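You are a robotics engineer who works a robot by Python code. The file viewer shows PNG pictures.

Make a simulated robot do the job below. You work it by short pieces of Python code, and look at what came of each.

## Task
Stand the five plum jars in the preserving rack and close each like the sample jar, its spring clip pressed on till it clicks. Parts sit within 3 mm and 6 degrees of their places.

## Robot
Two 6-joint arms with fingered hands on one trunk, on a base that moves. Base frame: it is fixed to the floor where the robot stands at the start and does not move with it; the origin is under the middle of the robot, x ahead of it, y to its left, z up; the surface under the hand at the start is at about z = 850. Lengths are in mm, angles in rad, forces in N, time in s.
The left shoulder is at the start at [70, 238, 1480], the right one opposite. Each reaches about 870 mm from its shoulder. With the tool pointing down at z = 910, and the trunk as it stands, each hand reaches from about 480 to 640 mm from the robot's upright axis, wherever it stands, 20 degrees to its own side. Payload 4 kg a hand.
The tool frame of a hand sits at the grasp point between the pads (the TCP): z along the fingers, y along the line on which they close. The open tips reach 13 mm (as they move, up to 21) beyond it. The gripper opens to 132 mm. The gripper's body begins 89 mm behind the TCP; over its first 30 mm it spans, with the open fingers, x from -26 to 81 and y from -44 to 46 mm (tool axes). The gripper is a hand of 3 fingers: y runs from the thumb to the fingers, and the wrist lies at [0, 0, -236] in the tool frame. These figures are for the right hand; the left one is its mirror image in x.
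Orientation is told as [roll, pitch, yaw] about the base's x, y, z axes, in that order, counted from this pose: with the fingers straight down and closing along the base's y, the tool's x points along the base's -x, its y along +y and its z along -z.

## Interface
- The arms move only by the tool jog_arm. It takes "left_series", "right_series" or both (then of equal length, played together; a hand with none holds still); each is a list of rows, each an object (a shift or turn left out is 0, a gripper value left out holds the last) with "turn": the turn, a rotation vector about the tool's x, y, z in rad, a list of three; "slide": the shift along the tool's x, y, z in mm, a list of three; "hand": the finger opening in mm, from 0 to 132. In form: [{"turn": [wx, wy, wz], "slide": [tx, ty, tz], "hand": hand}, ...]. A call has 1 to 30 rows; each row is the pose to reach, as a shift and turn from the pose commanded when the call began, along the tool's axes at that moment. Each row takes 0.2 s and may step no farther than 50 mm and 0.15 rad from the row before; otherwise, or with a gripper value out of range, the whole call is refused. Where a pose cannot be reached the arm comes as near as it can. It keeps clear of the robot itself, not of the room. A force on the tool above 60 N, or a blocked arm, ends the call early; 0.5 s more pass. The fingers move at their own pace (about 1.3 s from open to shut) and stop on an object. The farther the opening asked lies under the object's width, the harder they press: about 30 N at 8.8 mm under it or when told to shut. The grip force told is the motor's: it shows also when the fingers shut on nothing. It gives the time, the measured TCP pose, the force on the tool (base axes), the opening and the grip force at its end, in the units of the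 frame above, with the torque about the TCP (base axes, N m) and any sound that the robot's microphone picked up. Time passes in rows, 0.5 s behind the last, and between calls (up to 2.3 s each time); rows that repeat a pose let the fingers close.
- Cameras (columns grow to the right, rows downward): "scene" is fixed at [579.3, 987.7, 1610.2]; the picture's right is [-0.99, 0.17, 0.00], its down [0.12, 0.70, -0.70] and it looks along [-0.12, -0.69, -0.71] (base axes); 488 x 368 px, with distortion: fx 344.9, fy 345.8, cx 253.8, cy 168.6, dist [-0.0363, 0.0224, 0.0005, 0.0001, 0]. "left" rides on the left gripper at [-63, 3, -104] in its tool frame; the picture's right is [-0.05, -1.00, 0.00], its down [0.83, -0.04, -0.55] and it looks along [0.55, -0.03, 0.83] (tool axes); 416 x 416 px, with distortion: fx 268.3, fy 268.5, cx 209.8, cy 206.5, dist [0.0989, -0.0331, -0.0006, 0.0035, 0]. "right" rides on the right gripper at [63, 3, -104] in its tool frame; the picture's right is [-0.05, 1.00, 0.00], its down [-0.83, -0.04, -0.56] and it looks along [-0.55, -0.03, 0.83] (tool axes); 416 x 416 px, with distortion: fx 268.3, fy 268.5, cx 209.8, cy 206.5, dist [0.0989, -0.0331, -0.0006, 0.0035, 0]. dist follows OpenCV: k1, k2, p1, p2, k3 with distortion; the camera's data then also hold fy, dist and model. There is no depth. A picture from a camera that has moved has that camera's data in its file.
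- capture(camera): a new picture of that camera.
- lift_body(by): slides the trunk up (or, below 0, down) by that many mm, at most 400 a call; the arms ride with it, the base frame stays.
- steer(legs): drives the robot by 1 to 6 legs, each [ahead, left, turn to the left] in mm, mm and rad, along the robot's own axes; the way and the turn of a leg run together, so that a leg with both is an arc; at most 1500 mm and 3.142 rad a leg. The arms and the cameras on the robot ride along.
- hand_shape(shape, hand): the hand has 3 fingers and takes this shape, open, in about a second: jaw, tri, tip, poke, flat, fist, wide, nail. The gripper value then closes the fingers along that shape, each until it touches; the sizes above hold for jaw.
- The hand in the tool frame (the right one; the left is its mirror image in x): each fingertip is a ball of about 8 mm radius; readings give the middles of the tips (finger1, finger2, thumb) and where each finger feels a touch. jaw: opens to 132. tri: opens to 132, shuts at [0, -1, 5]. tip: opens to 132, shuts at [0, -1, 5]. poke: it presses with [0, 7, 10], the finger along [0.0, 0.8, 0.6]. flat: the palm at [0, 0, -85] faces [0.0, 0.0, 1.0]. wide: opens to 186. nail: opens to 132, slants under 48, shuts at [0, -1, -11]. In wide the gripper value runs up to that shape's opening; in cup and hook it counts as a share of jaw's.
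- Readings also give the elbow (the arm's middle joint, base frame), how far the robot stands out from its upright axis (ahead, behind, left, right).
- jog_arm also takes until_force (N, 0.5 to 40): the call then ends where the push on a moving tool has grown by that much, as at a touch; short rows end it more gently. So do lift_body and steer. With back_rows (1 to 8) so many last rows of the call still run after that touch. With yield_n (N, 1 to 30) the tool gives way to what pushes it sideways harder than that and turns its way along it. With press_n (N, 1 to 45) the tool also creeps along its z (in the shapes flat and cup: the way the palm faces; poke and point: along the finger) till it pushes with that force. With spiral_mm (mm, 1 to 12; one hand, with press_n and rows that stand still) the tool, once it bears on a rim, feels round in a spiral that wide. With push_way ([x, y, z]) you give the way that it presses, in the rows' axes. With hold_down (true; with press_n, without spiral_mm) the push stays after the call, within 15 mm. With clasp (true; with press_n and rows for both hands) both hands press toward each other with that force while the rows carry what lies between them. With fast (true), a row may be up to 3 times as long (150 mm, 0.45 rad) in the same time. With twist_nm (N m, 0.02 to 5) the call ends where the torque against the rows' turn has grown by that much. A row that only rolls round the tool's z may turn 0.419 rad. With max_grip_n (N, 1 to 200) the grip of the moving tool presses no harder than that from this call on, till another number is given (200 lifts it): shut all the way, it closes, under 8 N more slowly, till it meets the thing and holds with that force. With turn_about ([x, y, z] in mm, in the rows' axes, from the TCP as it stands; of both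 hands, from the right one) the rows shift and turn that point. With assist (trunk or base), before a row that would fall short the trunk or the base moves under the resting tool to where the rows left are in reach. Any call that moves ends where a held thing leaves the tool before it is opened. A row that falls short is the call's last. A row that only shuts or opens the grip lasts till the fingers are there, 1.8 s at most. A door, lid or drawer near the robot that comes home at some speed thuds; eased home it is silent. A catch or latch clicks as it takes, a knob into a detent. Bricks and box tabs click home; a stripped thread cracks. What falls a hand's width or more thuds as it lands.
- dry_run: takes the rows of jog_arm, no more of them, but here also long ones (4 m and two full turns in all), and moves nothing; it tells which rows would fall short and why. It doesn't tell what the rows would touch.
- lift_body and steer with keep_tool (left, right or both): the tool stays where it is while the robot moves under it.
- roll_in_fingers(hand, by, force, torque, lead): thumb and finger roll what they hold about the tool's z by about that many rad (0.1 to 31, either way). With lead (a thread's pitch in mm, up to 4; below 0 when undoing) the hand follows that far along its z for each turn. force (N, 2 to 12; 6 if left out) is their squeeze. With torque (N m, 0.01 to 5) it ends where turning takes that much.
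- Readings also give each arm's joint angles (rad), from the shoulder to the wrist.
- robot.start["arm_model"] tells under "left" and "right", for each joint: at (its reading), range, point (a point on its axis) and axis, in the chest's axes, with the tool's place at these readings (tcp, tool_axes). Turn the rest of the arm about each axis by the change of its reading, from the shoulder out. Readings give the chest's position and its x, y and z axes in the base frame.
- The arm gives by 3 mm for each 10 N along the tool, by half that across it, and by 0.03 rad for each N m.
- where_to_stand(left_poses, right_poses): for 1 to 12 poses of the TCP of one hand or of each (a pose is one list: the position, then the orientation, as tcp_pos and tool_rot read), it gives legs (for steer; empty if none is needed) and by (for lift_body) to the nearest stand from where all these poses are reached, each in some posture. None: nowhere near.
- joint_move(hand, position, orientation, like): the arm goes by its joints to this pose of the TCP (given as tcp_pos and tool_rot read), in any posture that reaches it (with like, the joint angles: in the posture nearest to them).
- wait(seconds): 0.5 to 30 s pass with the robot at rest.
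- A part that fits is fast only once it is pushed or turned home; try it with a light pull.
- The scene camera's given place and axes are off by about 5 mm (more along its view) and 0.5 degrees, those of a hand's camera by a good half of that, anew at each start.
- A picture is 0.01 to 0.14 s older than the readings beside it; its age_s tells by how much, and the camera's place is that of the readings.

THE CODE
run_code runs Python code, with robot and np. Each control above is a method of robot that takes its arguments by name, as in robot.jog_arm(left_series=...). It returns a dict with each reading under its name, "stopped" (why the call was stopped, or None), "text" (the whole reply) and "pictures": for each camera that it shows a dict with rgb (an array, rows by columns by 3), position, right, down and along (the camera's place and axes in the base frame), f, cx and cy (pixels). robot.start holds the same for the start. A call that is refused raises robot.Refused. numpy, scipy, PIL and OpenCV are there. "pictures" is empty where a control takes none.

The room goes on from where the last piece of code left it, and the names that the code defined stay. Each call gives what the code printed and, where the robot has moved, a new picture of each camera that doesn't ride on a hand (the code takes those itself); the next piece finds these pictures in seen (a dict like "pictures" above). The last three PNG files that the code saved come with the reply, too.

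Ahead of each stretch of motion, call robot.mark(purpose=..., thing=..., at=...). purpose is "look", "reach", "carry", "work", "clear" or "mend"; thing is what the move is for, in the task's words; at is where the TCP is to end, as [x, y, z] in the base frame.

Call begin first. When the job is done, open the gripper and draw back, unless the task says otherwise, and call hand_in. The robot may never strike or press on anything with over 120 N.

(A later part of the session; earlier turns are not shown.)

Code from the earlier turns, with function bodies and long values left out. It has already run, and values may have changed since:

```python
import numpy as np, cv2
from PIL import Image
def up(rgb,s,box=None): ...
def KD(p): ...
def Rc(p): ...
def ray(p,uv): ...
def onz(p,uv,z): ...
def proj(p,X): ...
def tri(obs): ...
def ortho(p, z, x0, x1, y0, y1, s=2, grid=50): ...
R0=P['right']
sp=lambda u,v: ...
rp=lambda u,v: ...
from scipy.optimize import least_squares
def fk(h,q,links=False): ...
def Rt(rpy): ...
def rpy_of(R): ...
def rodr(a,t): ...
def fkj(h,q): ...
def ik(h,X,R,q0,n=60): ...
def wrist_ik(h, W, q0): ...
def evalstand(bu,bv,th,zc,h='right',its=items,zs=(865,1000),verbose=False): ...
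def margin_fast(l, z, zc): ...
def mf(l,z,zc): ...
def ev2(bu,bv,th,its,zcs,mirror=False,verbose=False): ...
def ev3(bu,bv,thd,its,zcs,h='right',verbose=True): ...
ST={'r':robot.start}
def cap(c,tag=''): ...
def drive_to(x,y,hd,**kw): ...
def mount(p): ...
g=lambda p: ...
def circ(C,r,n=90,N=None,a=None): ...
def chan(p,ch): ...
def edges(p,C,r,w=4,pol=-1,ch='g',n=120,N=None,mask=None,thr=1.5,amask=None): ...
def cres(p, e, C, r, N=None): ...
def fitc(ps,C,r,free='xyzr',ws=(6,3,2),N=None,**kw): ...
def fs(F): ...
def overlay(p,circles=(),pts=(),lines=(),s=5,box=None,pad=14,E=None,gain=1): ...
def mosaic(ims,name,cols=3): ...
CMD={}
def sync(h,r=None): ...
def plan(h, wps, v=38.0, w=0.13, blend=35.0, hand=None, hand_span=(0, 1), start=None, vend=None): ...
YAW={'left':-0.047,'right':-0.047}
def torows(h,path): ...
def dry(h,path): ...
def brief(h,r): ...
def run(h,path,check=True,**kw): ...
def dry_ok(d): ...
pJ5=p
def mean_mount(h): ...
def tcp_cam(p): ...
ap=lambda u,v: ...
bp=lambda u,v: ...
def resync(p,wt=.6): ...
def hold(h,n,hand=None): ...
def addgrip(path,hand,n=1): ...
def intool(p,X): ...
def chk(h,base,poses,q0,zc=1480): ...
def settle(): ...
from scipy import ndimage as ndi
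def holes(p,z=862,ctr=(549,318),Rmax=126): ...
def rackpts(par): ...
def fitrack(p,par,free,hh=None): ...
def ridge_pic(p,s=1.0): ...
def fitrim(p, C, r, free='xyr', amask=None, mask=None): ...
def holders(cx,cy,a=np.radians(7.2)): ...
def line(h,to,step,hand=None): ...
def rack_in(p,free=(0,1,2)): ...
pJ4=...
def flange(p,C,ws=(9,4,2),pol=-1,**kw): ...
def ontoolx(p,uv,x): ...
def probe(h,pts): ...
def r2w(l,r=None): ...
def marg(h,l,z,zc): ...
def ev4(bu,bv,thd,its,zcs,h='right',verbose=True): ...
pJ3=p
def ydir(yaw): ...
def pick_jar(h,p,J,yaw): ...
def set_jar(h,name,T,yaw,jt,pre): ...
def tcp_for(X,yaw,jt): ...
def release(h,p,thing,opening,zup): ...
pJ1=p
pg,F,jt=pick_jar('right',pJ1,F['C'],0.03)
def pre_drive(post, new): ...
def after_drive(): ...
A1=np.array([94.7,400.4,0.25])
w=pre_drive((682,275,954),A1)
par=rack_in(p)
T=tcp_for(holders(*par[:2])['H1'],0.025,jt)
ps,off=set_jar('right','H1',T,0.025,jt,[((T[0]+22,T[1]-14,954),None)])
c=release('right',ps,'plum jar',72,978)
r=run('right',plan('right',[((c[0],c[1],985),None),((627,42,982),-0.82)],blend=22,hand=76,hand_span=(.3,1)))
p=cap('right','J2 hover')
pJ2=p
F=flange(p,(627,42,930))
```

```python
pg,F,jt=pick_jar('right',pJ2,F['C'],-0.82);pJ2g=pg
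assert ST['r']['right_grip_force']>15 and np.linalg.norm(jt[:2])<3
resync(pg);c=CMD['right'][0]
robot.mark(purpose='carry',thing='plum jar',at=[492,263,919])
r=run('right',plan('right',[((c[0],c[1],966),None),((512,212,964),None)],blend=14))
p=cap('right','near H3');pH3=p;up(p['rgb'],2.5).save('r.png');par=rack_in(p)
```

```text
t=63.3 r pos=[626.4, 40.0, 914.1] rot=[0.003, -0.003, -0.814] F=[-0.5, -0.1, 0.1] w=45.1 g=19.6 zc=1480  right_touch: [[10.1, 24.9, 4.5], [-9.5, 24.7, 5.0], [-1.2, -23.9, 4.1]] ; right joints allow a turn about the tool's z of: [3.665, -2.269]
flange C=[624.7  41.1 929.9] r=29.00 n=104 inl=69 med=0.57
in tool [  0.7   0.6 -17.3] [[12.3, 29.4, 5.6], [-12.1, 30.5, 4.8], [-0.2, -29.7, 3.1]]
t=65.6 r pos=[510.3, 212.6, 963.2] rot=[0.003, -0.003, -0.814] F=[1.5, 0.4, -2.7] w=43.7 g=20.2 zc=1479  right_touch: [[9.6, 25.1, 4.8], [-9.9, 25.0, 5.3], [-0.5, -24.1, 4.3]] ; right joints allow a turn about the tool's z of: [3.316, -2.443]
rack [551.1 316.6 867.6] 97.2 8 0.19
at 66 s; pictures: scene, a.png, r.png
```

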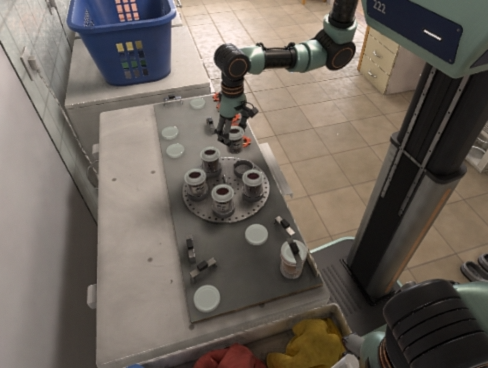

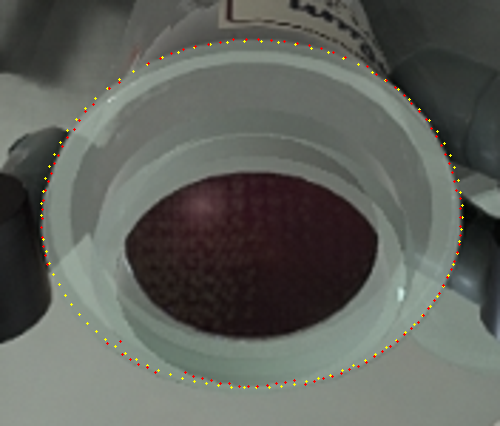

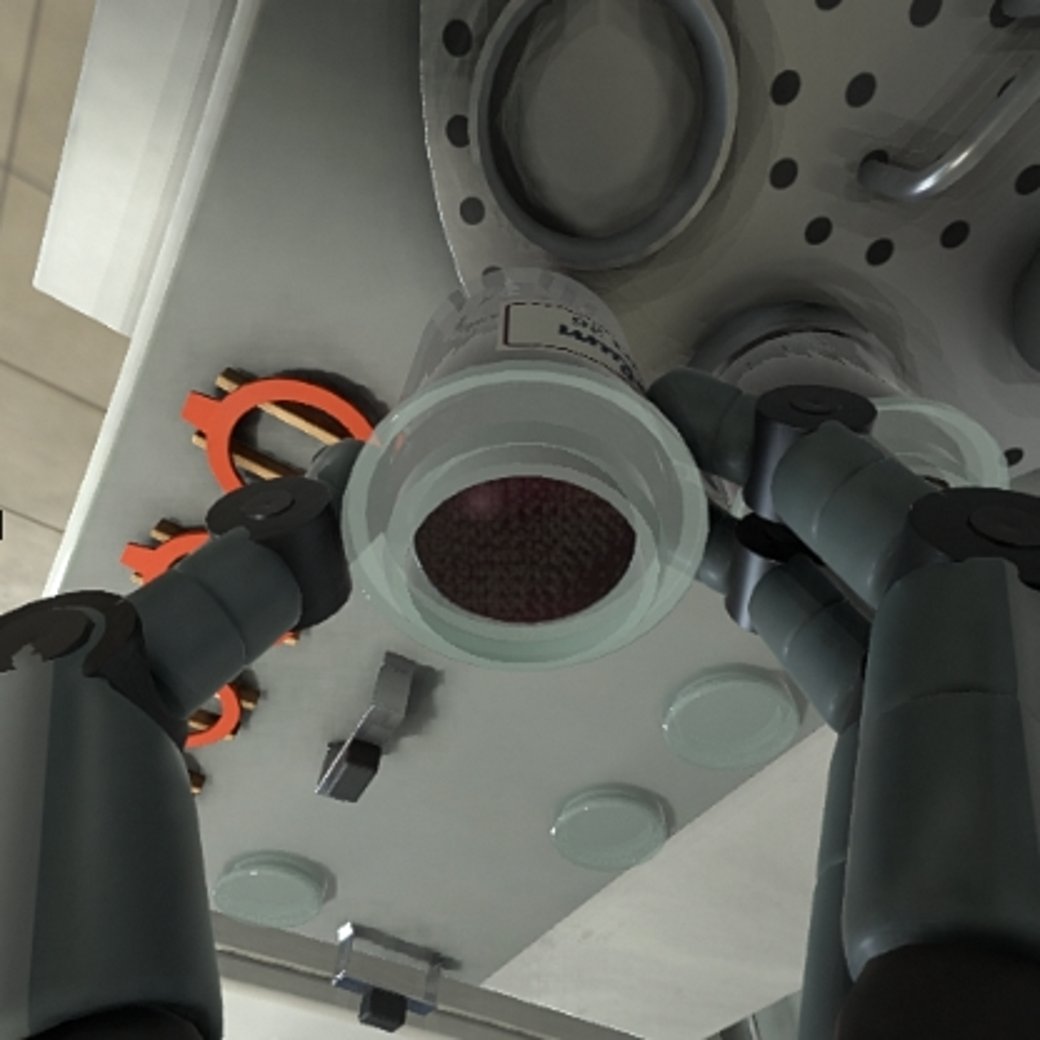

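```python
jt=np.array([-0.2,0.5,-17.6])
resync(pH3,wt=.9);T=tcp_for(holders(*par[:2])['H3'],-0.82,jt);print(T)
ps,off=set_jar('right','H3',T,-0.82,jt,[]);pS3=ps
```

```text
[490.83171446 260.29097614]
t=66.9 r pos=[492.6, 261.8, 940.9] rot=[0.001, -0.003, -0.814] F=[0.0, -0.7, -2.3] w=43.7 g=19.8 zc=1479  right_touch: [[10.5, 24.5, 4.6], [-9.9, 24.7, 5.6], [-0.6, -23.7, 4.2]] ; right joints allow a turn about the tool's z of: [3.491, -2.443]
t=68.7 r pos=[493.6, 261.2, 922.0] rot=[0.003, -0.003, -0.814] F=[0.8, 0.8, -1.1] w=43.6 g=20.0 zc=1479 | STOP stopped in row 6 (right hand): the force on the tool changed by as much as was asked; the commanded pose now lies on the row's line, as far along as the tool got right_touch: [[10.3, 24.6, 4.8], [-9.2, 25.4, 4.5], [-0.1, -25.0, 4.1]] ; right joints allow a turn about the tool's z of: [3.491, -2.443] ; stopped in row 6 (right hand): the force on the tool changed by as much as was asked; the commanded pose now lies on the row's line, as far along as the tool got
rack [551.7 318.2 867.5] 97.2 12 0.16
flange C=[493.2 261.7 936.9] r=29.00 n=109 inl=101 med=0.19
off centre [ 1.3 -0.4] flange over plate 69.4
at 69 s; pictures: scene, r.png
```

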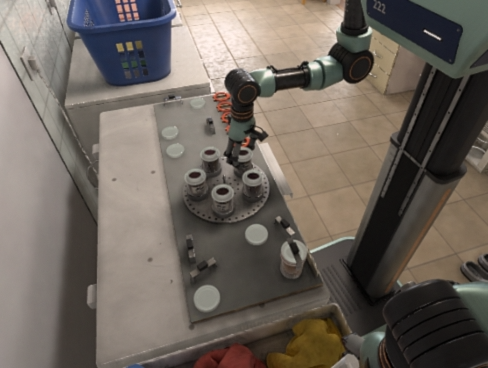

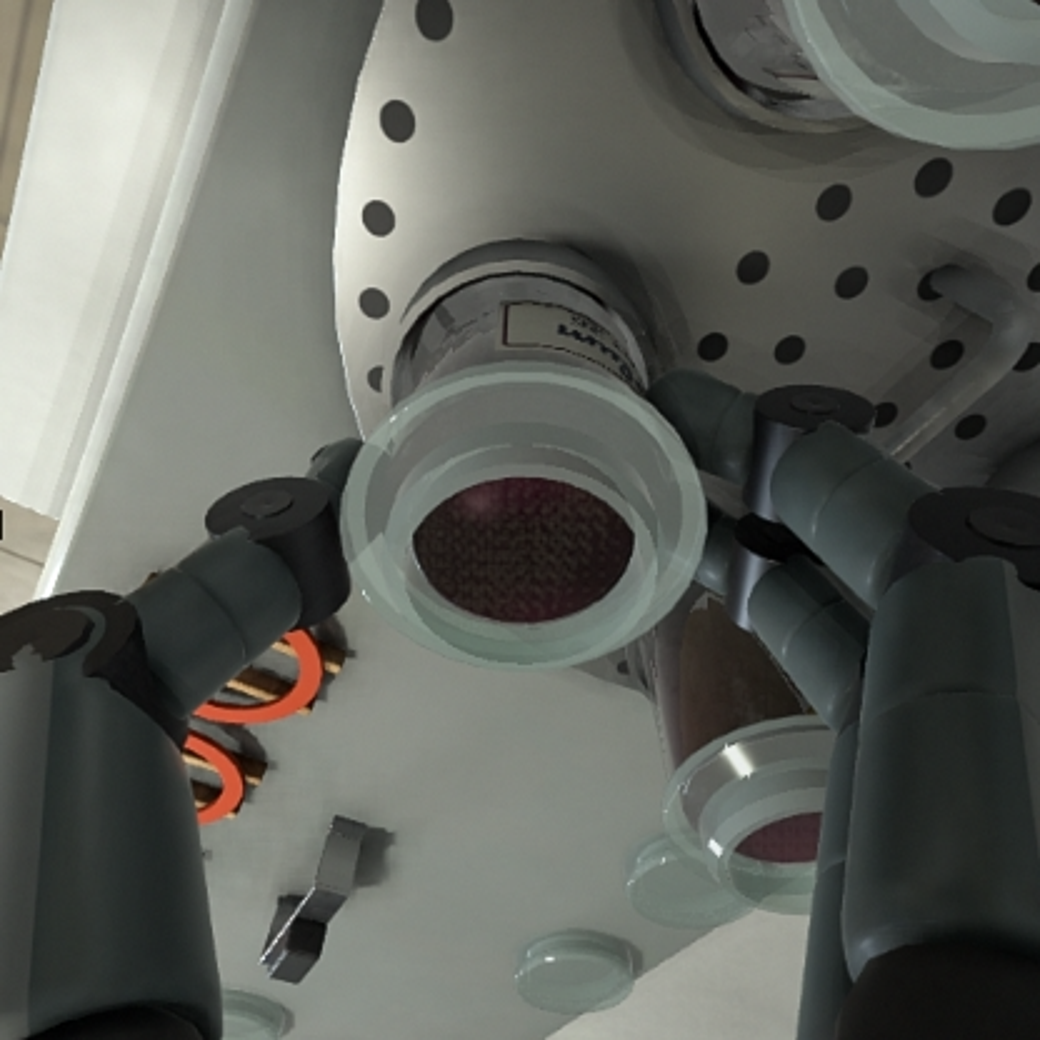

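```python
ims=[]
for nm,ps_,C in [('R2',[pJ3,pJ2],(491,62,869)),('R1',[pH3],(483,130,869)),('R3',[pJ2,pJ3],(499,-8,869)),('R5',[R0],(517,-146,869))]:
    fr='xyzr' if len(ps_)>1 else 'xyr'
    Fo=fitc(ps_,C,29,free=fr,ws=(12,6,3,2),ch='red',pol=-1,thr=12);Fi=fitc(ps_,Fo['C'],22.5,free='xyr',ws=(5,3,2),ch='red',pol=1,thr=12) if nm!='R5' else Fo
    print(nm,fs(Fo),'| in',fs(Fi))
    for p_ in ps_: ims.append(overlay(p_,[(Fo['C'],Fo['r']),(Fi['C'],Fi['r'])],s=None))
mosaic(ims,'a.png')
ims=[ortho(p_,868,430,570,-120,180,4,grid=20) for p_ in(pJ2,pH3)];mosaic(ims,'b.png',1)
```

```text
Traceback (most recent call last):
  File "code47", line 5, in <module>
    Fo=fitc(ps_,C,29,free=fr,ws=(12,6,3,2),ch='red',pol=-1,thr=12);Fi=fitc(ps_,Fo['C'],22.5,free='xyr',ws=(5,3,2),ch='red',pol=1,thr=12) if nm!='R5' else Fo
                                                                      ~~~~^^^^^^^^^^^^^^^^^^^^^^^^^^^^^^^^^^^^^^^^^^^^^^^^^^^^^^^^^^^^^^
  File "code14", line 47, in fitc
    s=least_squares(f,x[idx],loss='cauchy',f_scale=.5);x[idx]=s.x
  File "code14", line 46, in f
    return np.concatenate([cres(p,e,y[:3],y[3],N) for p,e in zip(ps,E) if len(e)])
           ~~~~~~~~~~~~~~^^^^^^^^^^^^^^^^^^^^^^^^^^^^^^^^^^^^^^^^^^^^^^^^^^^^^^^^^
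ValueError: need at least one array to concatenate
at 69 s; pictures: none, as the robot has not moved
```

```python
ims=[ortho(p_,868,430,570,-160,190,3.5,grid=20) for p_ in(pJ2,pH3,pJ3)];mosaic(ims,'b.png',1)
```

```text
at 69 s; pictures: b.png
```

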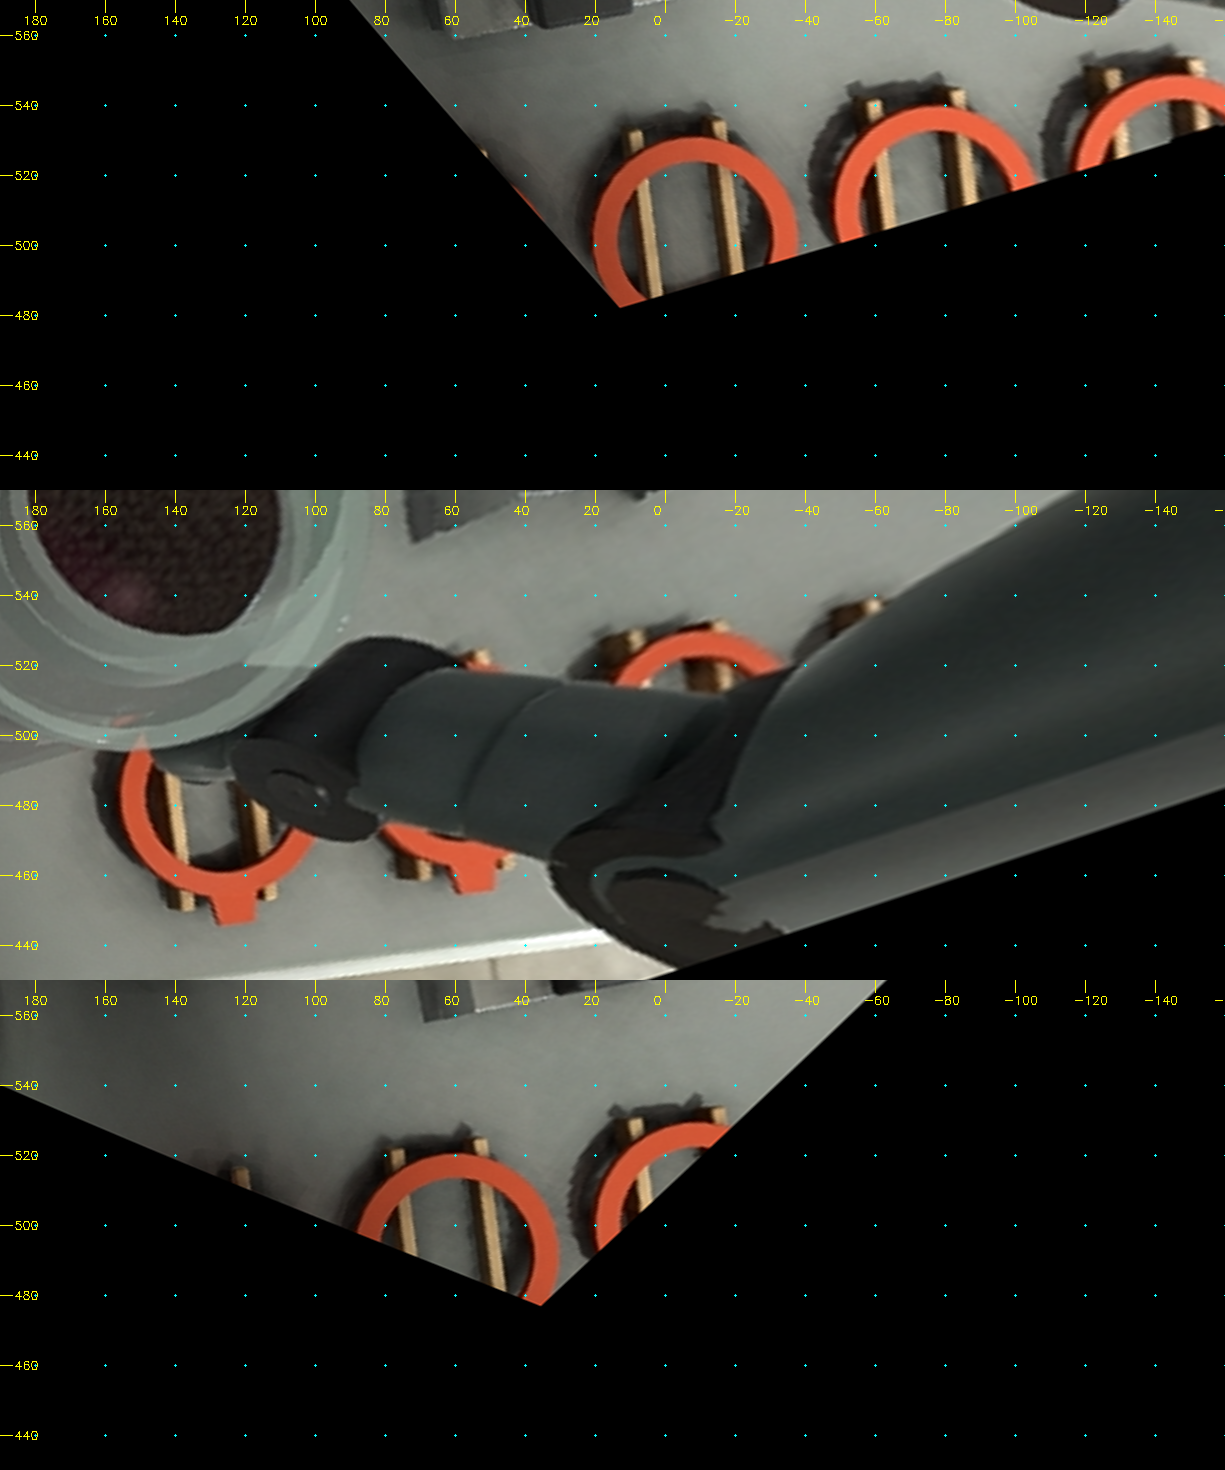

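```python
YR=np.radians(7.2-59-90)
RG={'R5':(519.5,-145),'R4':(511,-77),'R3':(502,-9),'R2':(493,59),'R1':(484.5,126.5)}
print(probe('right',[((492,262,985),-.82),((*RG['R5'],930),YR),((*RG['R5'],874),YR)]))
c=release('right',pS3,'plum jar',72,978)
robot.mark(purpose='reach',thing='rubber ring',at=[519.5,-145,874])
r=run('right',plan('right',[((c[0],c[1],980),None),((503,100,975),-1.45),((*RG['R5'],925),YR)],blend=[20,80],hand=67,hand_span=(.4,1)))
print(r['right_joint angles'],r['right_fingertips'])
p=cap('right','R5 hover');pR5=p;up(p['rgb'],2.5).save('r.png')
```

```text
every row is in reach
t=70.7 r pos=[493.1, 261.0, 920.9] rot=[0.003, -0.003, -0.814] F=[-0.7, 0.2, -0.4] w=71.0 g=0.0 zc=1479  right_mean force: [0.0, -0.01, -0.4] ; right joints allow a turn about the tool's z of: [3.491, -2.443]
t=75.1 r pos=[518.5, -145.8, 924.3] rot=[-0.003, 0.002, -2.475] F=[0.2, 0.2, 0.3] w=66.7 g=0.1 zc=1480  right joints allow a turn about the tool's z of: [2.094, -3.84]
[-0.456, 1.11, 0.0, 1.276, 1.271, -1.002, 0.838] [[12.1, 41.7, 5.0], [-11.3, 40.8, 5.1], [-0.2, -42.0, 3.6]]
at 75 s; pictures: scene, r.png
```

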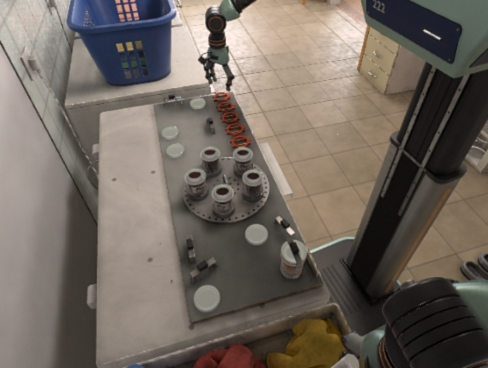

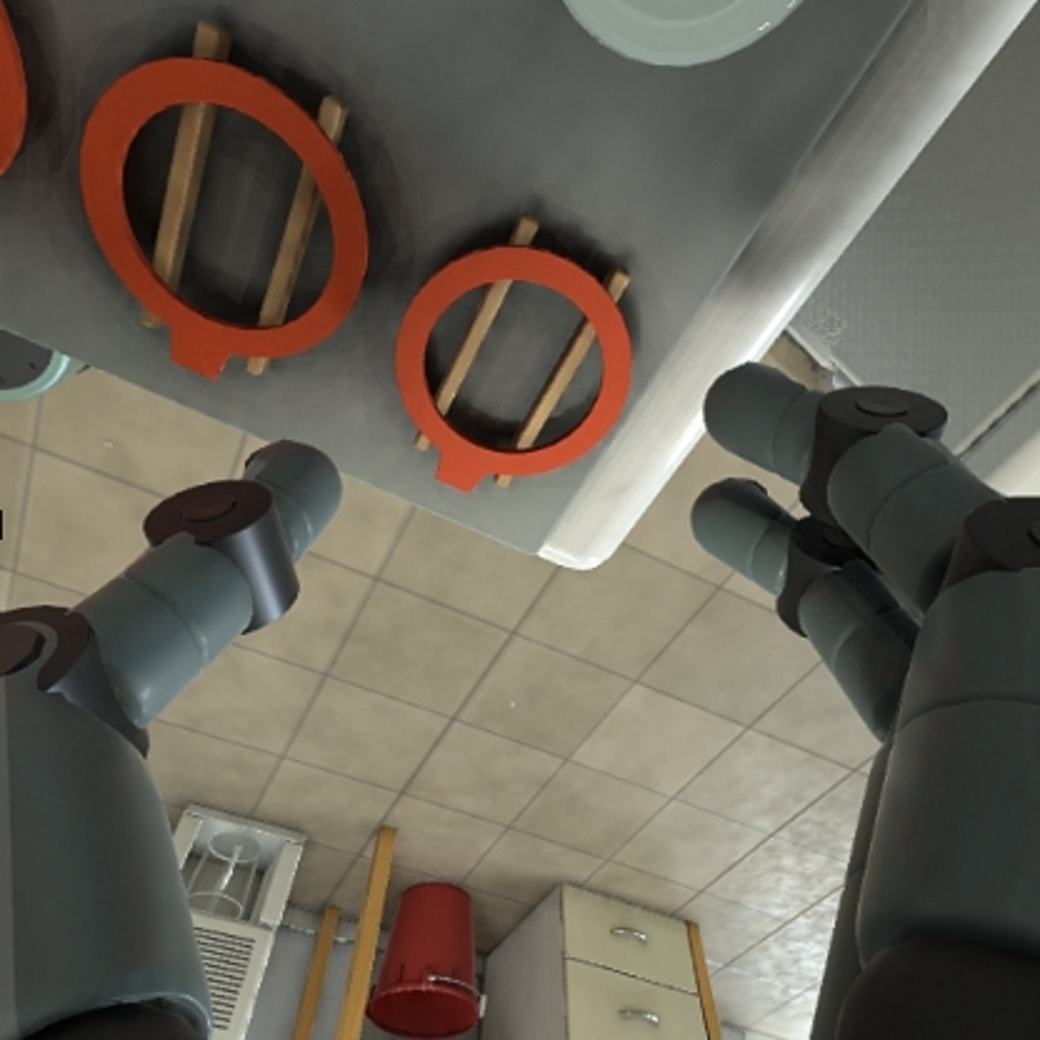

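```python
def thick_res(p,e,C,r,t,inner,N=None):
    # C: centre of the top face; silhouette uses the bottom edge where the wall faces the camera
    N=np.array([0,0,1.]) if N is None else np.array(N)/np.linalg.norm(N)
    a=cres(p,e,C,r,N);b=cres(p,e,C-t*N,r,N)
    return np.maximum(a,b) if inner else np.minimum(a,b)
RO,RI,RT_=29.,22.,2.5
def fitring(ps,C,free='xyz',ws=(9,4,2.5),ro=None,ri=None,t=None,N0=(0,0),mask=None):
    x=np.r_[C,ro or RO,ri or RI,t or RT_,N0];idx=['xyzoitab'.index(c) for c in free]
    for w in ws:
        N=np.r_[x[6:],1];Cm=x[:3]-[0,0,x[5]/2]
        E=[(edges(p,Cm,x[3],w=w,pol=-1,ch='red',thr=8,N=N,mask=mask),edges(p,Cm,x[4],w=w,pol=1,ch='red',thr=8,N=N,mask=mask)) for p in ps]
        def f(v):
            y=x.copy();y[idx]=v;o=[];N=np.r_[y[6:],1]
            for p,(eo,ei) in zip(ps,E):
                if len(eo):o.append(thick_res(p,eo,y[:3],y[3],y[5],False,N))
                if len(ei):o.append(thick_res(p,ei,y[:3],y[4],y[5],True,N))
            return np.concatenate(o)
        s=least_squares(f,x[idx],loss='cauchy',f_scale=.5);x[idx]=s.x
    rs=f(x[idx]);print('ring top',x[:3].round(1),'ro,ri,t',x[3:6].round(2),'tilt',x[6:].round(3),'n',len(rs),'inl',(np.abs(rs)<.7).sum(),'med %.2f'%np.median(np.abs(rs)))
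    return x
x=fitring([pR5],(519.5,-145,869.5),'xyzit')
x4=fitring([pR5],(511,-77,869.5),'xyzit')
_=fitring([pR5,pJ2],(511,-77,869.5),'xyzoit')
_=fitring([pJ2],(502,-9,869.5),'xyzit')
print(tcp_cam(pR5)[0],rpy_of(tcp_cam(pR5)[1]),pR5['tcp'])
mosaic([overlay(pR5,[(x[:3],x[3]),(x[:3],x[4])],s=None),ortho(pR5,x[2]-x[5],465,570,-200,-100,5,grid=20)],'a.png')
```

```text
ring top [ 516.8 -142.9  869.6] ro,ri,t [29.   22.03  0.36] tilt [0. 0.] n 232 inl 232 med 0.05
ring top [507.8 -74.4 869.1] ro,ri,t [29.   22.1   1.64] tilt [0. 0.] n 232 inl 231 med 0.14
ring top [508.7 -74.9 869.7] ro,ri,t [28.65 21.79 -1.42] tilt [0. 0.] n 287 inl 255 med 0.17
ring top [502.5  -7.7 869.9] ro,ri,t [29.   22.03  0.48] tilt [0. 0.] n 151 inl 151 med 0.05
[ 518.08039116 -145.42732157  923.47895828] [-2.20884671e-03  3.88929371e-03 -2.47550720e+00] [ 518.5 -145.8  924.3]
at 75 s; pictures: a.png
```

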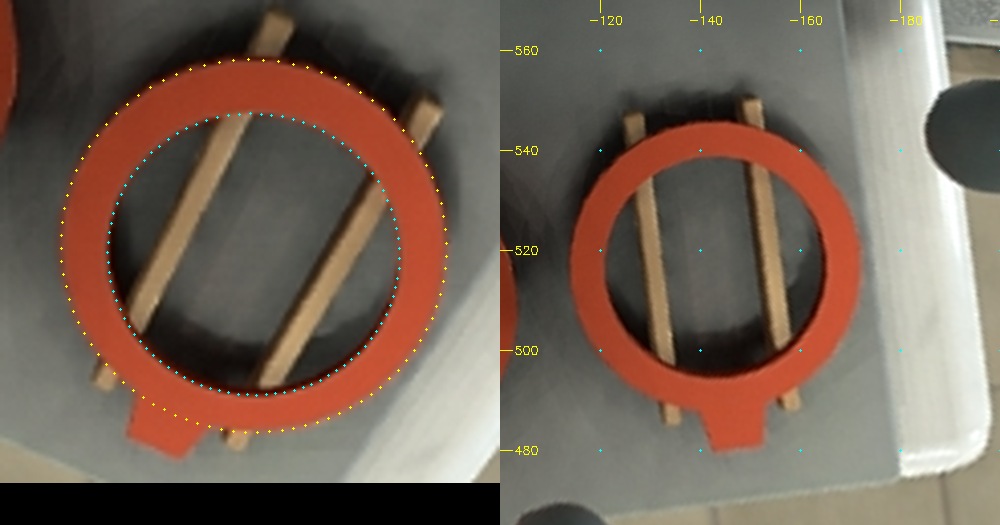

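```python
RT_=0.5
yr=-2.475
resync(pR5,wt=.9);T=tcp_for(x[:3],YR,np.array([-.5,.5,0]));print(T)
r=run('right',plan('right',[((T[0],T[1],900),YR),((T[0],T[1],881),YR)],blend=8,v=22,hand=63))
r=run('right',line('right',(T[0],T[1],871),2.5),until_force=2)
p=cap('right','R5 down');up(p['rgb'],2.5).save('r.png');print(r['right_fingertips'])
xx=fitring([p],x[:3],'xyz');print(intool(p,xx[:3]),tcp_cam(p)[0])
```

```text
[ 516.91277854 -142.19699957]
t=76.4 r pos=[517.0, -142.2, 882.1] rot=[-0.003, 0.002, -2.475] F=[0.5, -0.7, 0.5] w=61.9 g=0.0 zc=1480  right joints allow a turn about the tool's z of: [2.269, -3.665]
t=77.8 r pos=[517.6, -141.8, 874.5] rot=[-0.001, 0.002, -2.475] F=[-0.2, 0.7, 0.1] w=62.6 g=0.0 zc=1480 | STOP stopped in row 4 (right hand): the force on the tool changed by as much as was asked; the commanded pose now lies on the row's line, as far along as the tool got right joints allow a turn about the tool's z of: [2.269, -3.665] ; stopped in row 4 (right hand): the force on the tool changed by as much as was asked; the commanded pose now lies on the row's line, as far along as the tool got
[[11.0, 39.1, 5.1], [-10.9, 39.0, 5.1], [-0.5, -40.0, 4.1]]
ring top [ 516.8 -142.8  871.6] ro,ri,t [29.  22.   0.5] tilt [0. 0.] n 232 inl 230 med 0.18
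[-0.49022978  1.06099093  3.57547845] [ 516.57249472 -141.72090638  875.15283521]
at 78 s; pictures: scene, r.png
```

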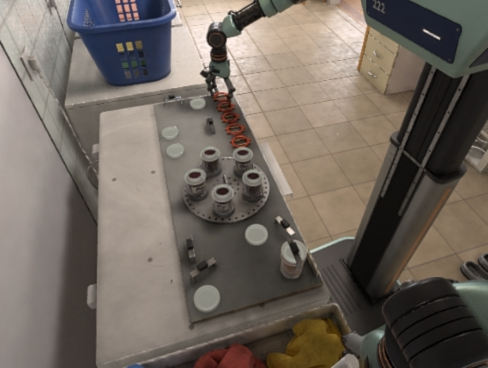

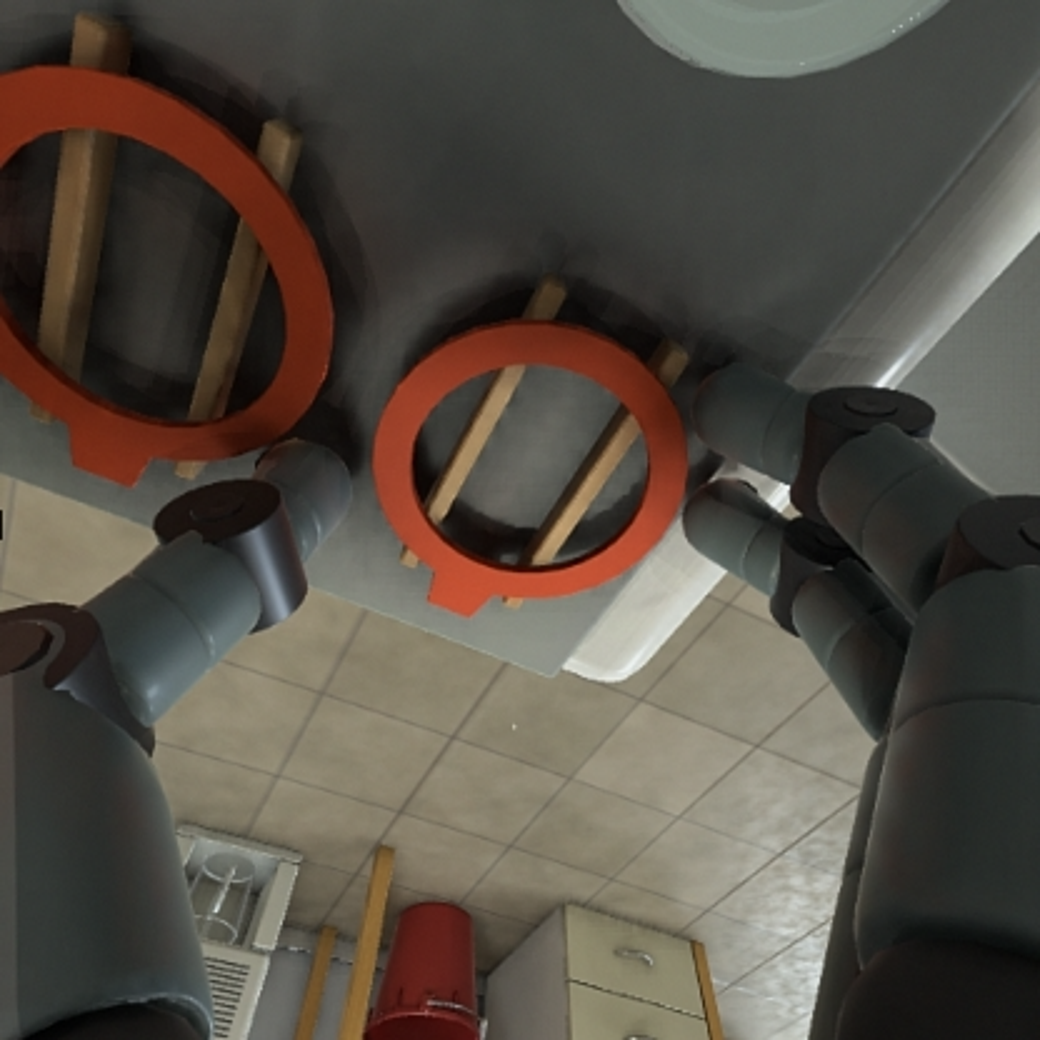

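```python
r=run('right',hold('right',1,40),max_grip_n=6,check=False);print(r['right_fingertips'])
p=cap('right','R5 grip');xx=fitring([p],x[:3]+[0,0,1],'xyzab');print(intool(p,xx[:3]))
assert 50<r['right_gripper_width']<60
JP={'H1':np.array([634.3,329.0]),'H2':np.array([586.6,244.7]),'H3':np.array([493.4,262.0]),'H4':np.array([480.1,359.0]),'H5':np.array([566.7,399.6])}
YP=YR+np.radians(45.7)
resync(p);c=CMD['right'][0];T=JP['H2']
robot.mark(purpose='carry',thing='rubber ring',at=[586.6,244.7,944])
r=run('right',plan('right',[((c[0],c[1],915),None),((560,120,985),YP-.2),((T[0],T[1],980),YP)],blend=[25,60]))
p=cap('right','ring over H2');up(p['rgb'],2.5).save('r.png')
Tc,Rc_=tcp_cam(p);xr=fitring([p],Tc+Rc_@[-.5,1,3.6],'xyzab');print(intool(p,xr[:3]))
```

```text
t=78.6 r pos=[517.5, -141.8, 874.7] rot=[-0.001, 0.002, -2.475] F=[-0.4, 0.0, -0.1] w=50.7 g=6.1 zc=1480  right_mean force: [0.39, -0.1, 0.34] ; right_touch: [[7.9, 28.2, 4.6], [-8.9, 28.9, 4.8], [-0.3, -27.1, 3.9]] ; right joints allow a turn about the tool's z of: [2.269, -3.665]
[[11.0, 33.9, 4.8], [-12.6, 33.7, 4.8], [0.3, -34.3, 4.7]]
ring top [ 515.6 -142.2  871.6] ro,ri,t [29.  22.   0.5] tilt [0.017 0.005] n 220 inl 214 med 0.17
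[-1.05071971 -0.2305632   3.66212936]
t=82.3 r pos=[588.0, 241.3, 979.6] rot=[-0.004, -0.003, -1.681] F=[-0.4, 0.6, -0.3] w=50.7 g=6.0 zc=1479  right_touch: [[8.8, 27.6, 5.2], [-7.9, 27.8, 5.4], [-0.6, -27.1, 3.6]] ; right joints allow a turn about the tool's z of: [2.618, -3.316]
ring top [587.3 241.7 975.6] ro,ri,t [29.  22.   0.5] tilt [0.009 0.021] n 215 inl 210 med 0.22
[-1.0311263  -0.35960457  3.94663074]
at 82 s; pictures: scene, r.png
```

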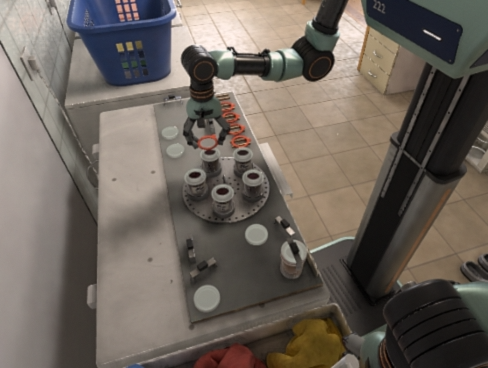

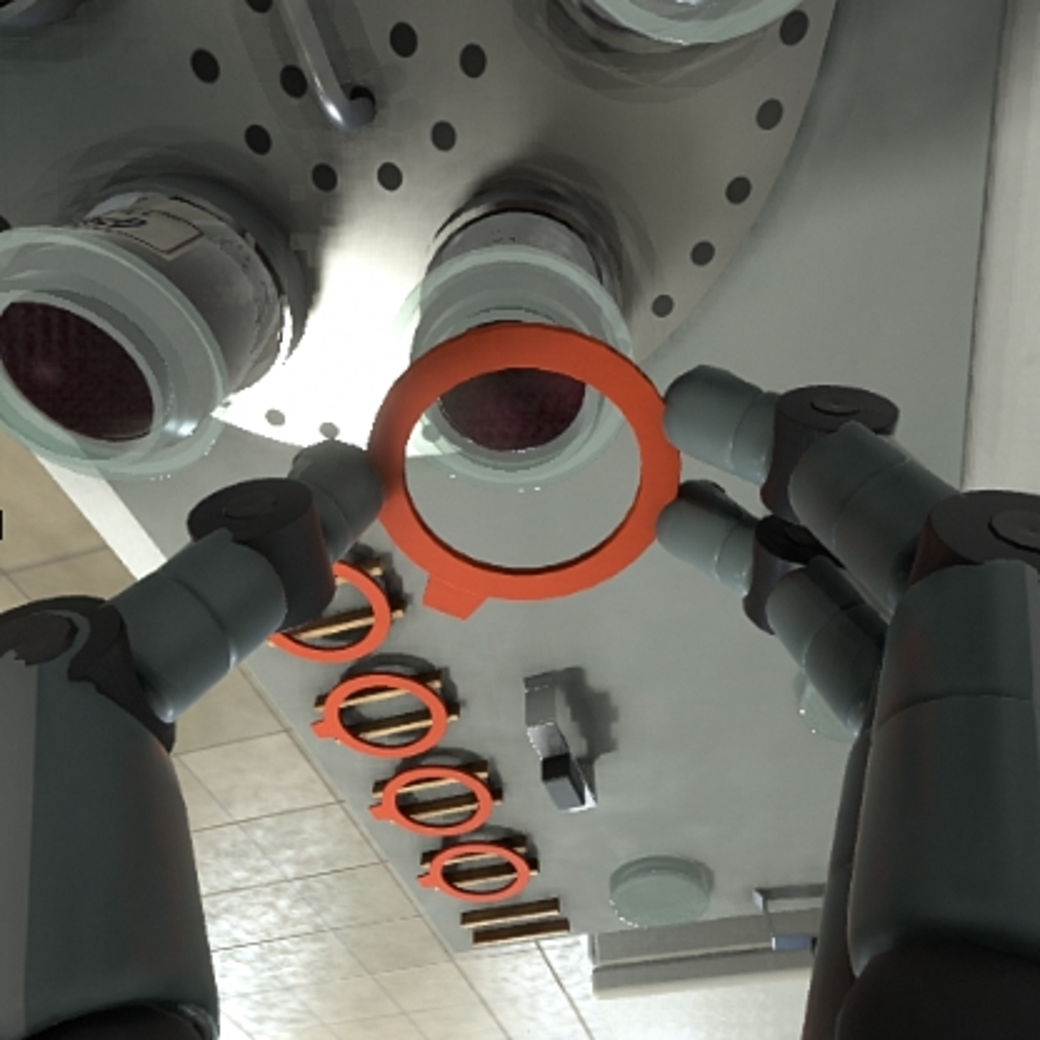

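```python
def notred(p,d=2):
    m=(chan(p,'red')>60)&(p['rgb'][...,0]>95);m=ndi.binary_dilation(m,iterations=d)
    return lambda e:~m[np.clip(np.round(e[:,1]).astype(int),0,415),np.clip(np.round(e[:,0]).astype(int),0,415)]
def fitmouth(p,C,r,t,free,ws=(7,4,2.5),mask=None):
    x=np.r_[C,r,t].astype(float);idx=['xyzrt'.index(c) for c in free]
    for w in ws:
        e=edges(p,x[:3]-[0,0,x[4]/2],x[3]-.8,w=w+2,pol=1,ch='G',thr=10,mask=mask)
        def f(v):
            y=x.copy();y[idx]=v;return thick_res(p,e,y[:3],y[3],y[4],True)
        s=least_squares(f,x[idx],loss='cauchy',f_scale=.4);x[idx]=s.x
    rs=f(x[idx]);print('mouth',x.round(2),'n',len(rs),'inl',(np.abs(rs)<.6).sum(),'med %.2f'%np.median(np.abs(rs)));return x,e
for p_,C in[(pJ1,(699.1,-68.1,929.8)),(pJ5,(532,623.6,928.9)),(pJ3,(601.9,145.3,930)),(pJ4,(600.9,502.6,929))]:
    m,e=fitmouth(p_,np.array(C)+[0,0,8],17.5,6,'zrt');print('   dz',m[2]-C[2])
    m,e=fitmouth(p_,np.array(C)+[0,0,8],18,6,'xyzt');print('   d',m[:3]-C)
par=rack_in(p);print(holders(*par[:2])['H2']+[-.7,.6],par[2]+69.5)
up(pJ1['rgb'],10,(155,95,262,200)).save('b.png')
```

```text
mouth [699.1  -68.1  940.19  17.63   9.14] n 120 inl 120 med 0.08
   dz 10.39041954379286
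mouth [700.32 -68.23 937.4   18.     9.4 ] n 120 inl 120 med 0.07
   d [ 1.22141627 -0.12923287  7.59935217]
mouth [532.   623.6  938.31  17.54   8.77] n 120 inl 119 med 0.08
   dz 9.412248475453453
mouth [530.31 623.65 933.74  18.     8.92] n 120 inl 119 med 0.07
   d [-1.68837525  0.05256909  4.83850604]
mouth [601.9  145.3  940.36  17.61   9.24] n 120 inl 120 med 0.08
   dz 10.360879341953364
mouth [603.2  144.96 937.19  18.     9.56] n 120 inl 120 med 0.08
   d [ 1.30206502 -0.3444997   7.19354667]
mouth [600.9  502.6  938.72  17.48   8.89] n 120 inl 116 med 0.07
   dz 9.72221694348707
mouth [599.01 502.74 934.19  18.     9.11] n 120 inl 116 med 0.08
   d [-1.88797985  0.13589731  5.18711239]
rack [550.7 318.8 867.6] 97.2 14 0.16
[584.90497054 245.16369031] 937.0736534322065
at 82 s; pictures: b.png
```

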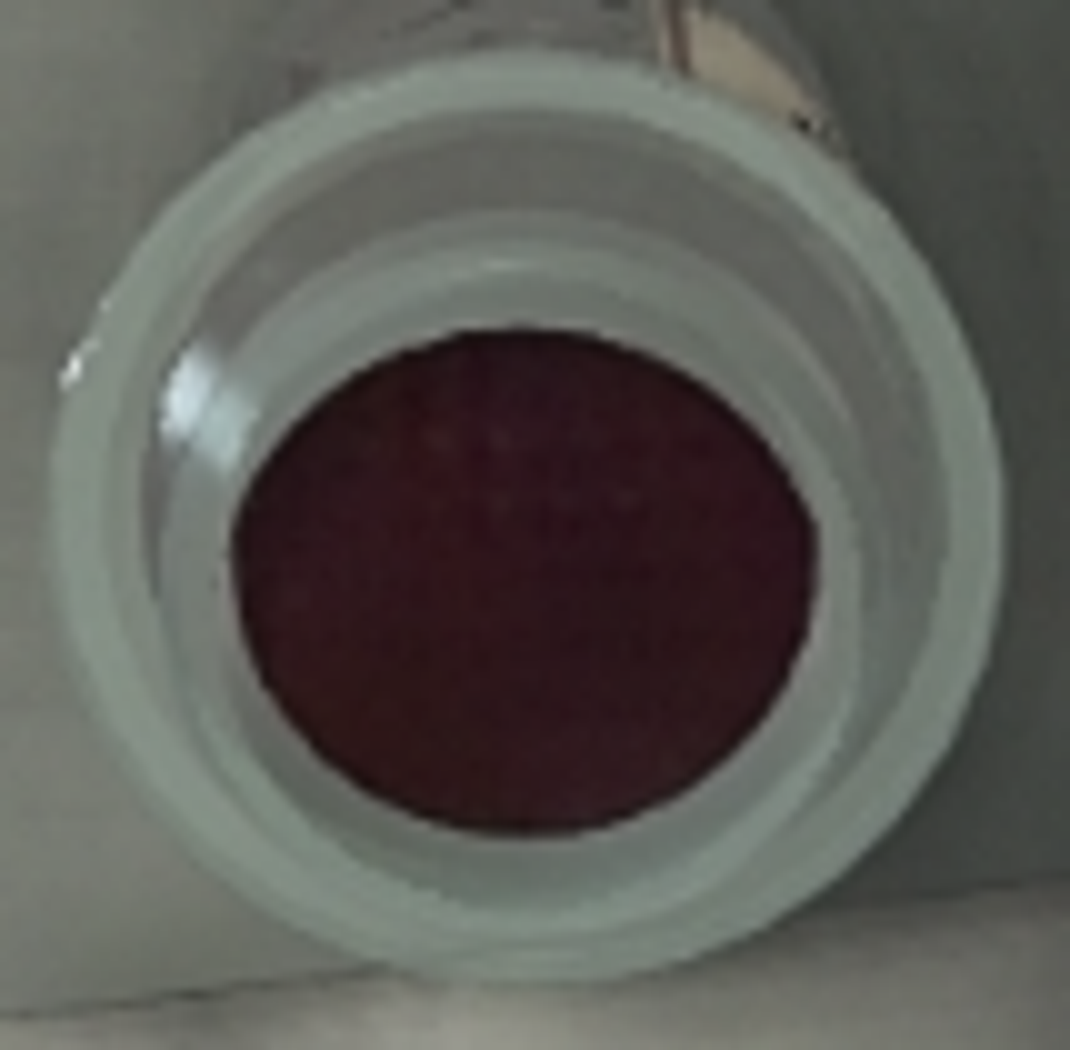

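```python
pRH2=p
m,e=fitmouth(p,np.r_[585,245,par[2]+79.2],17.55,9,'xy',mask=notred(p,3))
Ff=fitc([p],np.r_[m[:2],par[2]+69.3],29,free='xy',ws=(4,2.5),pol=0,mask=notred(p,3));print(fs(Ff))
Image.fromarray(overlay(p,[(m[:3],17.55),(m[:3]-[0,0,9],17.55),(m[:3],20.3),(m[:3]-[0,0,9],29),(xr[:3],29)],E=e,s=7)).save('a.png')
print('ring',xr[:3],'cmd',CMD['right'][0],'cam tcp',tcp_cam(p)[0])
```

```text
mouth [584.75 245.5  946.77  17.55   9.  ] n 61 inl 49 med 0.20
C=[584.3 246.2 936.9] r=29.00 n=85 inl=35 med=0.90
ring [587.31410013 241.68417952 975.60173214] cmd [586.6 244.7 980. ] cam tcp [587.79728556 242.68532448 979.5428832 ]
at 82 s; pictures: a.png
```

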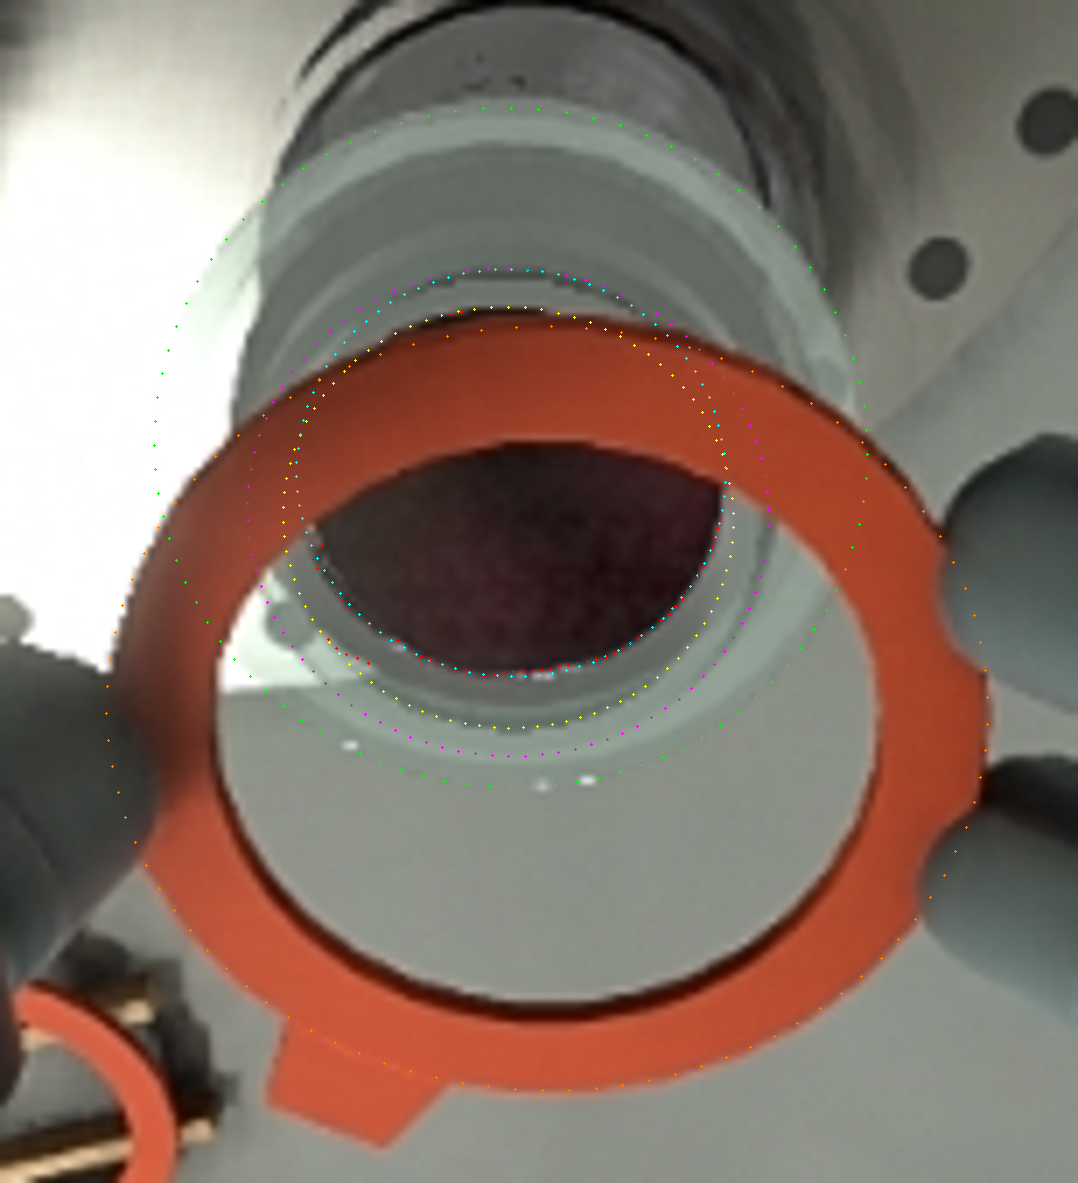

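```python
def rel(p): 
    CMD[p['cam']]=(tcp_cam(p)[0],CMD[p['cam']][1]);return CMD[p['cam']][0].copy()
c=rel(p);d=m[:2]-xr[:2];T=c[:2]+d
r=run('right',plan('right',[((T[0],T[1],958),YP)],v=16))
p=cap('right','ring above neck');Tc,Rc_=tcp_cam(p);xr=fitring([p],Tc+Rc_@[-1,-.3,3.9],'xyz',ws=(4,2.5))
par=rack_in(p);m,e=fitmouth(p,np.r_[xr[:2],par[2]+79.2],17.55,9,'xy',mask=notred(p,3),ws=(4,2.5))
print('d',m[:2]-xr[:2],holders(*par[:2])['H2']+[-.7,.6]-xr[:2],'gap',xr[2]-2.5-m[2])
Image.fromarray(overlay(p,[(m[:3],17.55),(m[:3]-[0,0,9],17.55),(m[:3],20.3),(m[:3]-[0,0,9],29),(xr[:3],29)],E=e,s=6)).save('a.png')
```

```text
t=83.5 r pos=[585.5, 245.2, 957.6] rot=[-0.004, -0.003, -1.681] F=[-0.4, 0.1, -0.9] w=50.7 g=5.9 zc=1479  right_touch: [[8.9, 27.6, 4.9], [-7.9, 27.9, 4.1], [-0.1, -27.3, 3.8]] ; right joints allow a turn about the tool's z of: [2.618, -3.316]
ring top [585.1 246.  953.3] ro,ri,t [29.  22.   0.5] tilt [0. 0.] n 216 inl 199 med 0.19
rack [551.5 318.1 866.9] 97.2 13 0.25
mouth [585.42 245.07 946.12  17.55   9.  ] n 119 inl 111 med 0.16
d [ 0.3499264  -0.92686222] [ 0.59848368 -1.48986088] gap 4.663880052530658
at 83 s; pictures: scene, a.png
```

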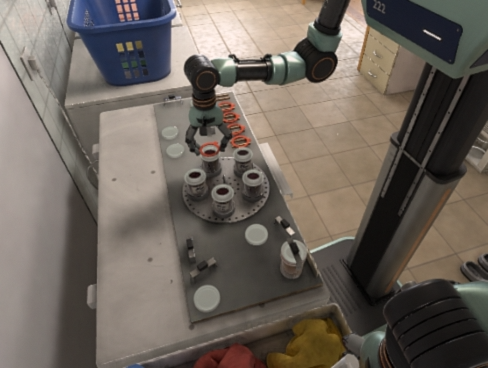

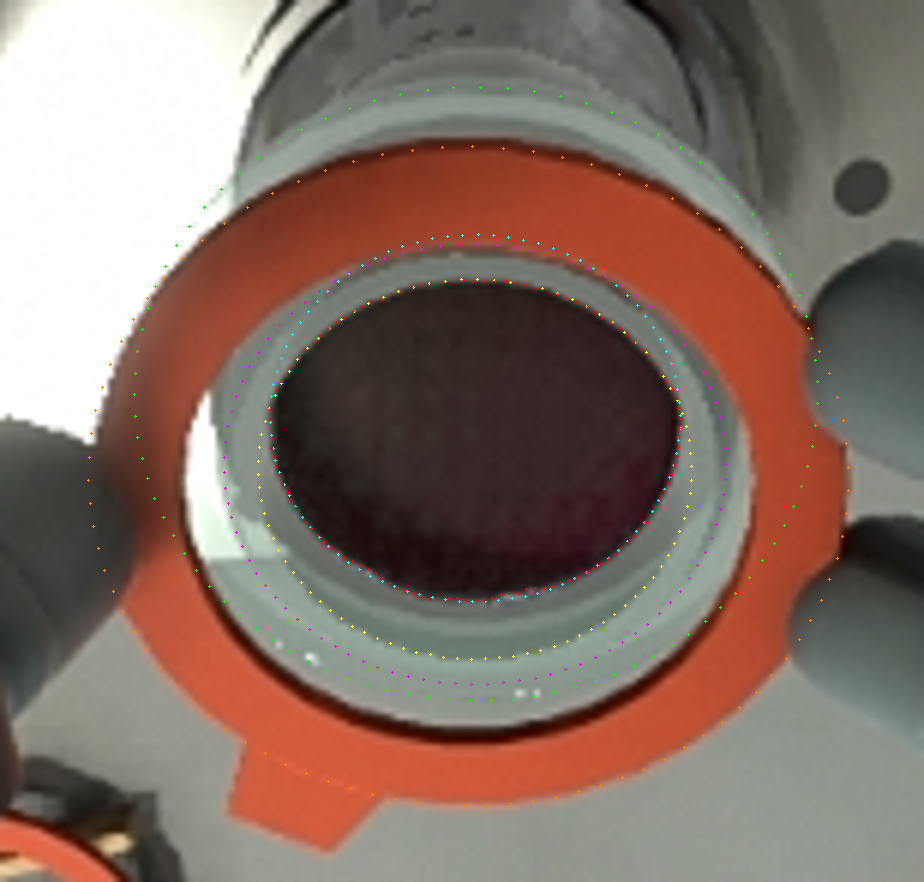

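```python
def insert(h,d,dz0,dz,step=3.5,force=2):
    c=CMD[h][0].copy();e=hold(h,1)[0][1];a=c+[d[0],d[1],-dz0];n=int(np.ceil((dz-dz0)/step))
    path=[(a,e,None)]+[(a-[0,0,(dz-dz0)*(k+1)/n],e,None) for k in range(n)]
    return run(h,path,until_force=force)
rel(p);r=insert('right',[.4,-1.0],1,16)
p=cap('right','ring set');Tc,Rc_=tcp_cam(p);xr=fitring([p],Tc+Rc_@[-1,-.3,3.9],'xyzab',ws=(5,2.5));par=rack_in(p)
m,e=fitmouth(p,np.r_[xr[:2],par[2]+79.2],17.55,9,'xy',mask=notred(p,3),ws=(4,2.5))
print('d',m[:2]-xr[:2],'ring top over plate',xr[2]-par[2],intool(p,xr[:3]))
up(p['rgb'],6,(125,100,300,270)).save('a.png')
```

```text
t=85.5 r pos=[585.7, 245.8, 944.5] rot=[-0.004, -0.003, -1.681] F=[-0.5, 0.2, 0.7] w=50.5 g=6.2 zc=1479 | STOP stopped in row 6 (right hand): the force on the tool changed by as much as was asked; the commanded pose now lies on the row's line, as far along as the tool got right_touch: [[9.1, 28.4, 5.5], [-8.9, 27.8, 5.4], [-0.2, -27.1, 4.5]] ; right joints allow a turn about the tool's z of: [2.618, -3.316] ; stopped in row 6 (right hand): the force on the tool changed by as much as was asked; the commanded pose now lies on the row's line, as far along as the tool got
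ring top [584.8 245.2 940.2] ro,ri,t [29.  22.   0.5] tilt [0.004 0.007] n 183 inl 156 med 0.20
rack [550.7 318.7 867.4] 97.2 10 0.19
mouth [584.68 245.32 946.57  17.55   9.  ] n 114 inl 106 med 0.15
d [-0.15378946  0.0842942 ] ring top over plate 72.81121580808235 [-0.74403751 -0.33477873  3.47244136]
at 86 s; pictures: scene, a.png
```

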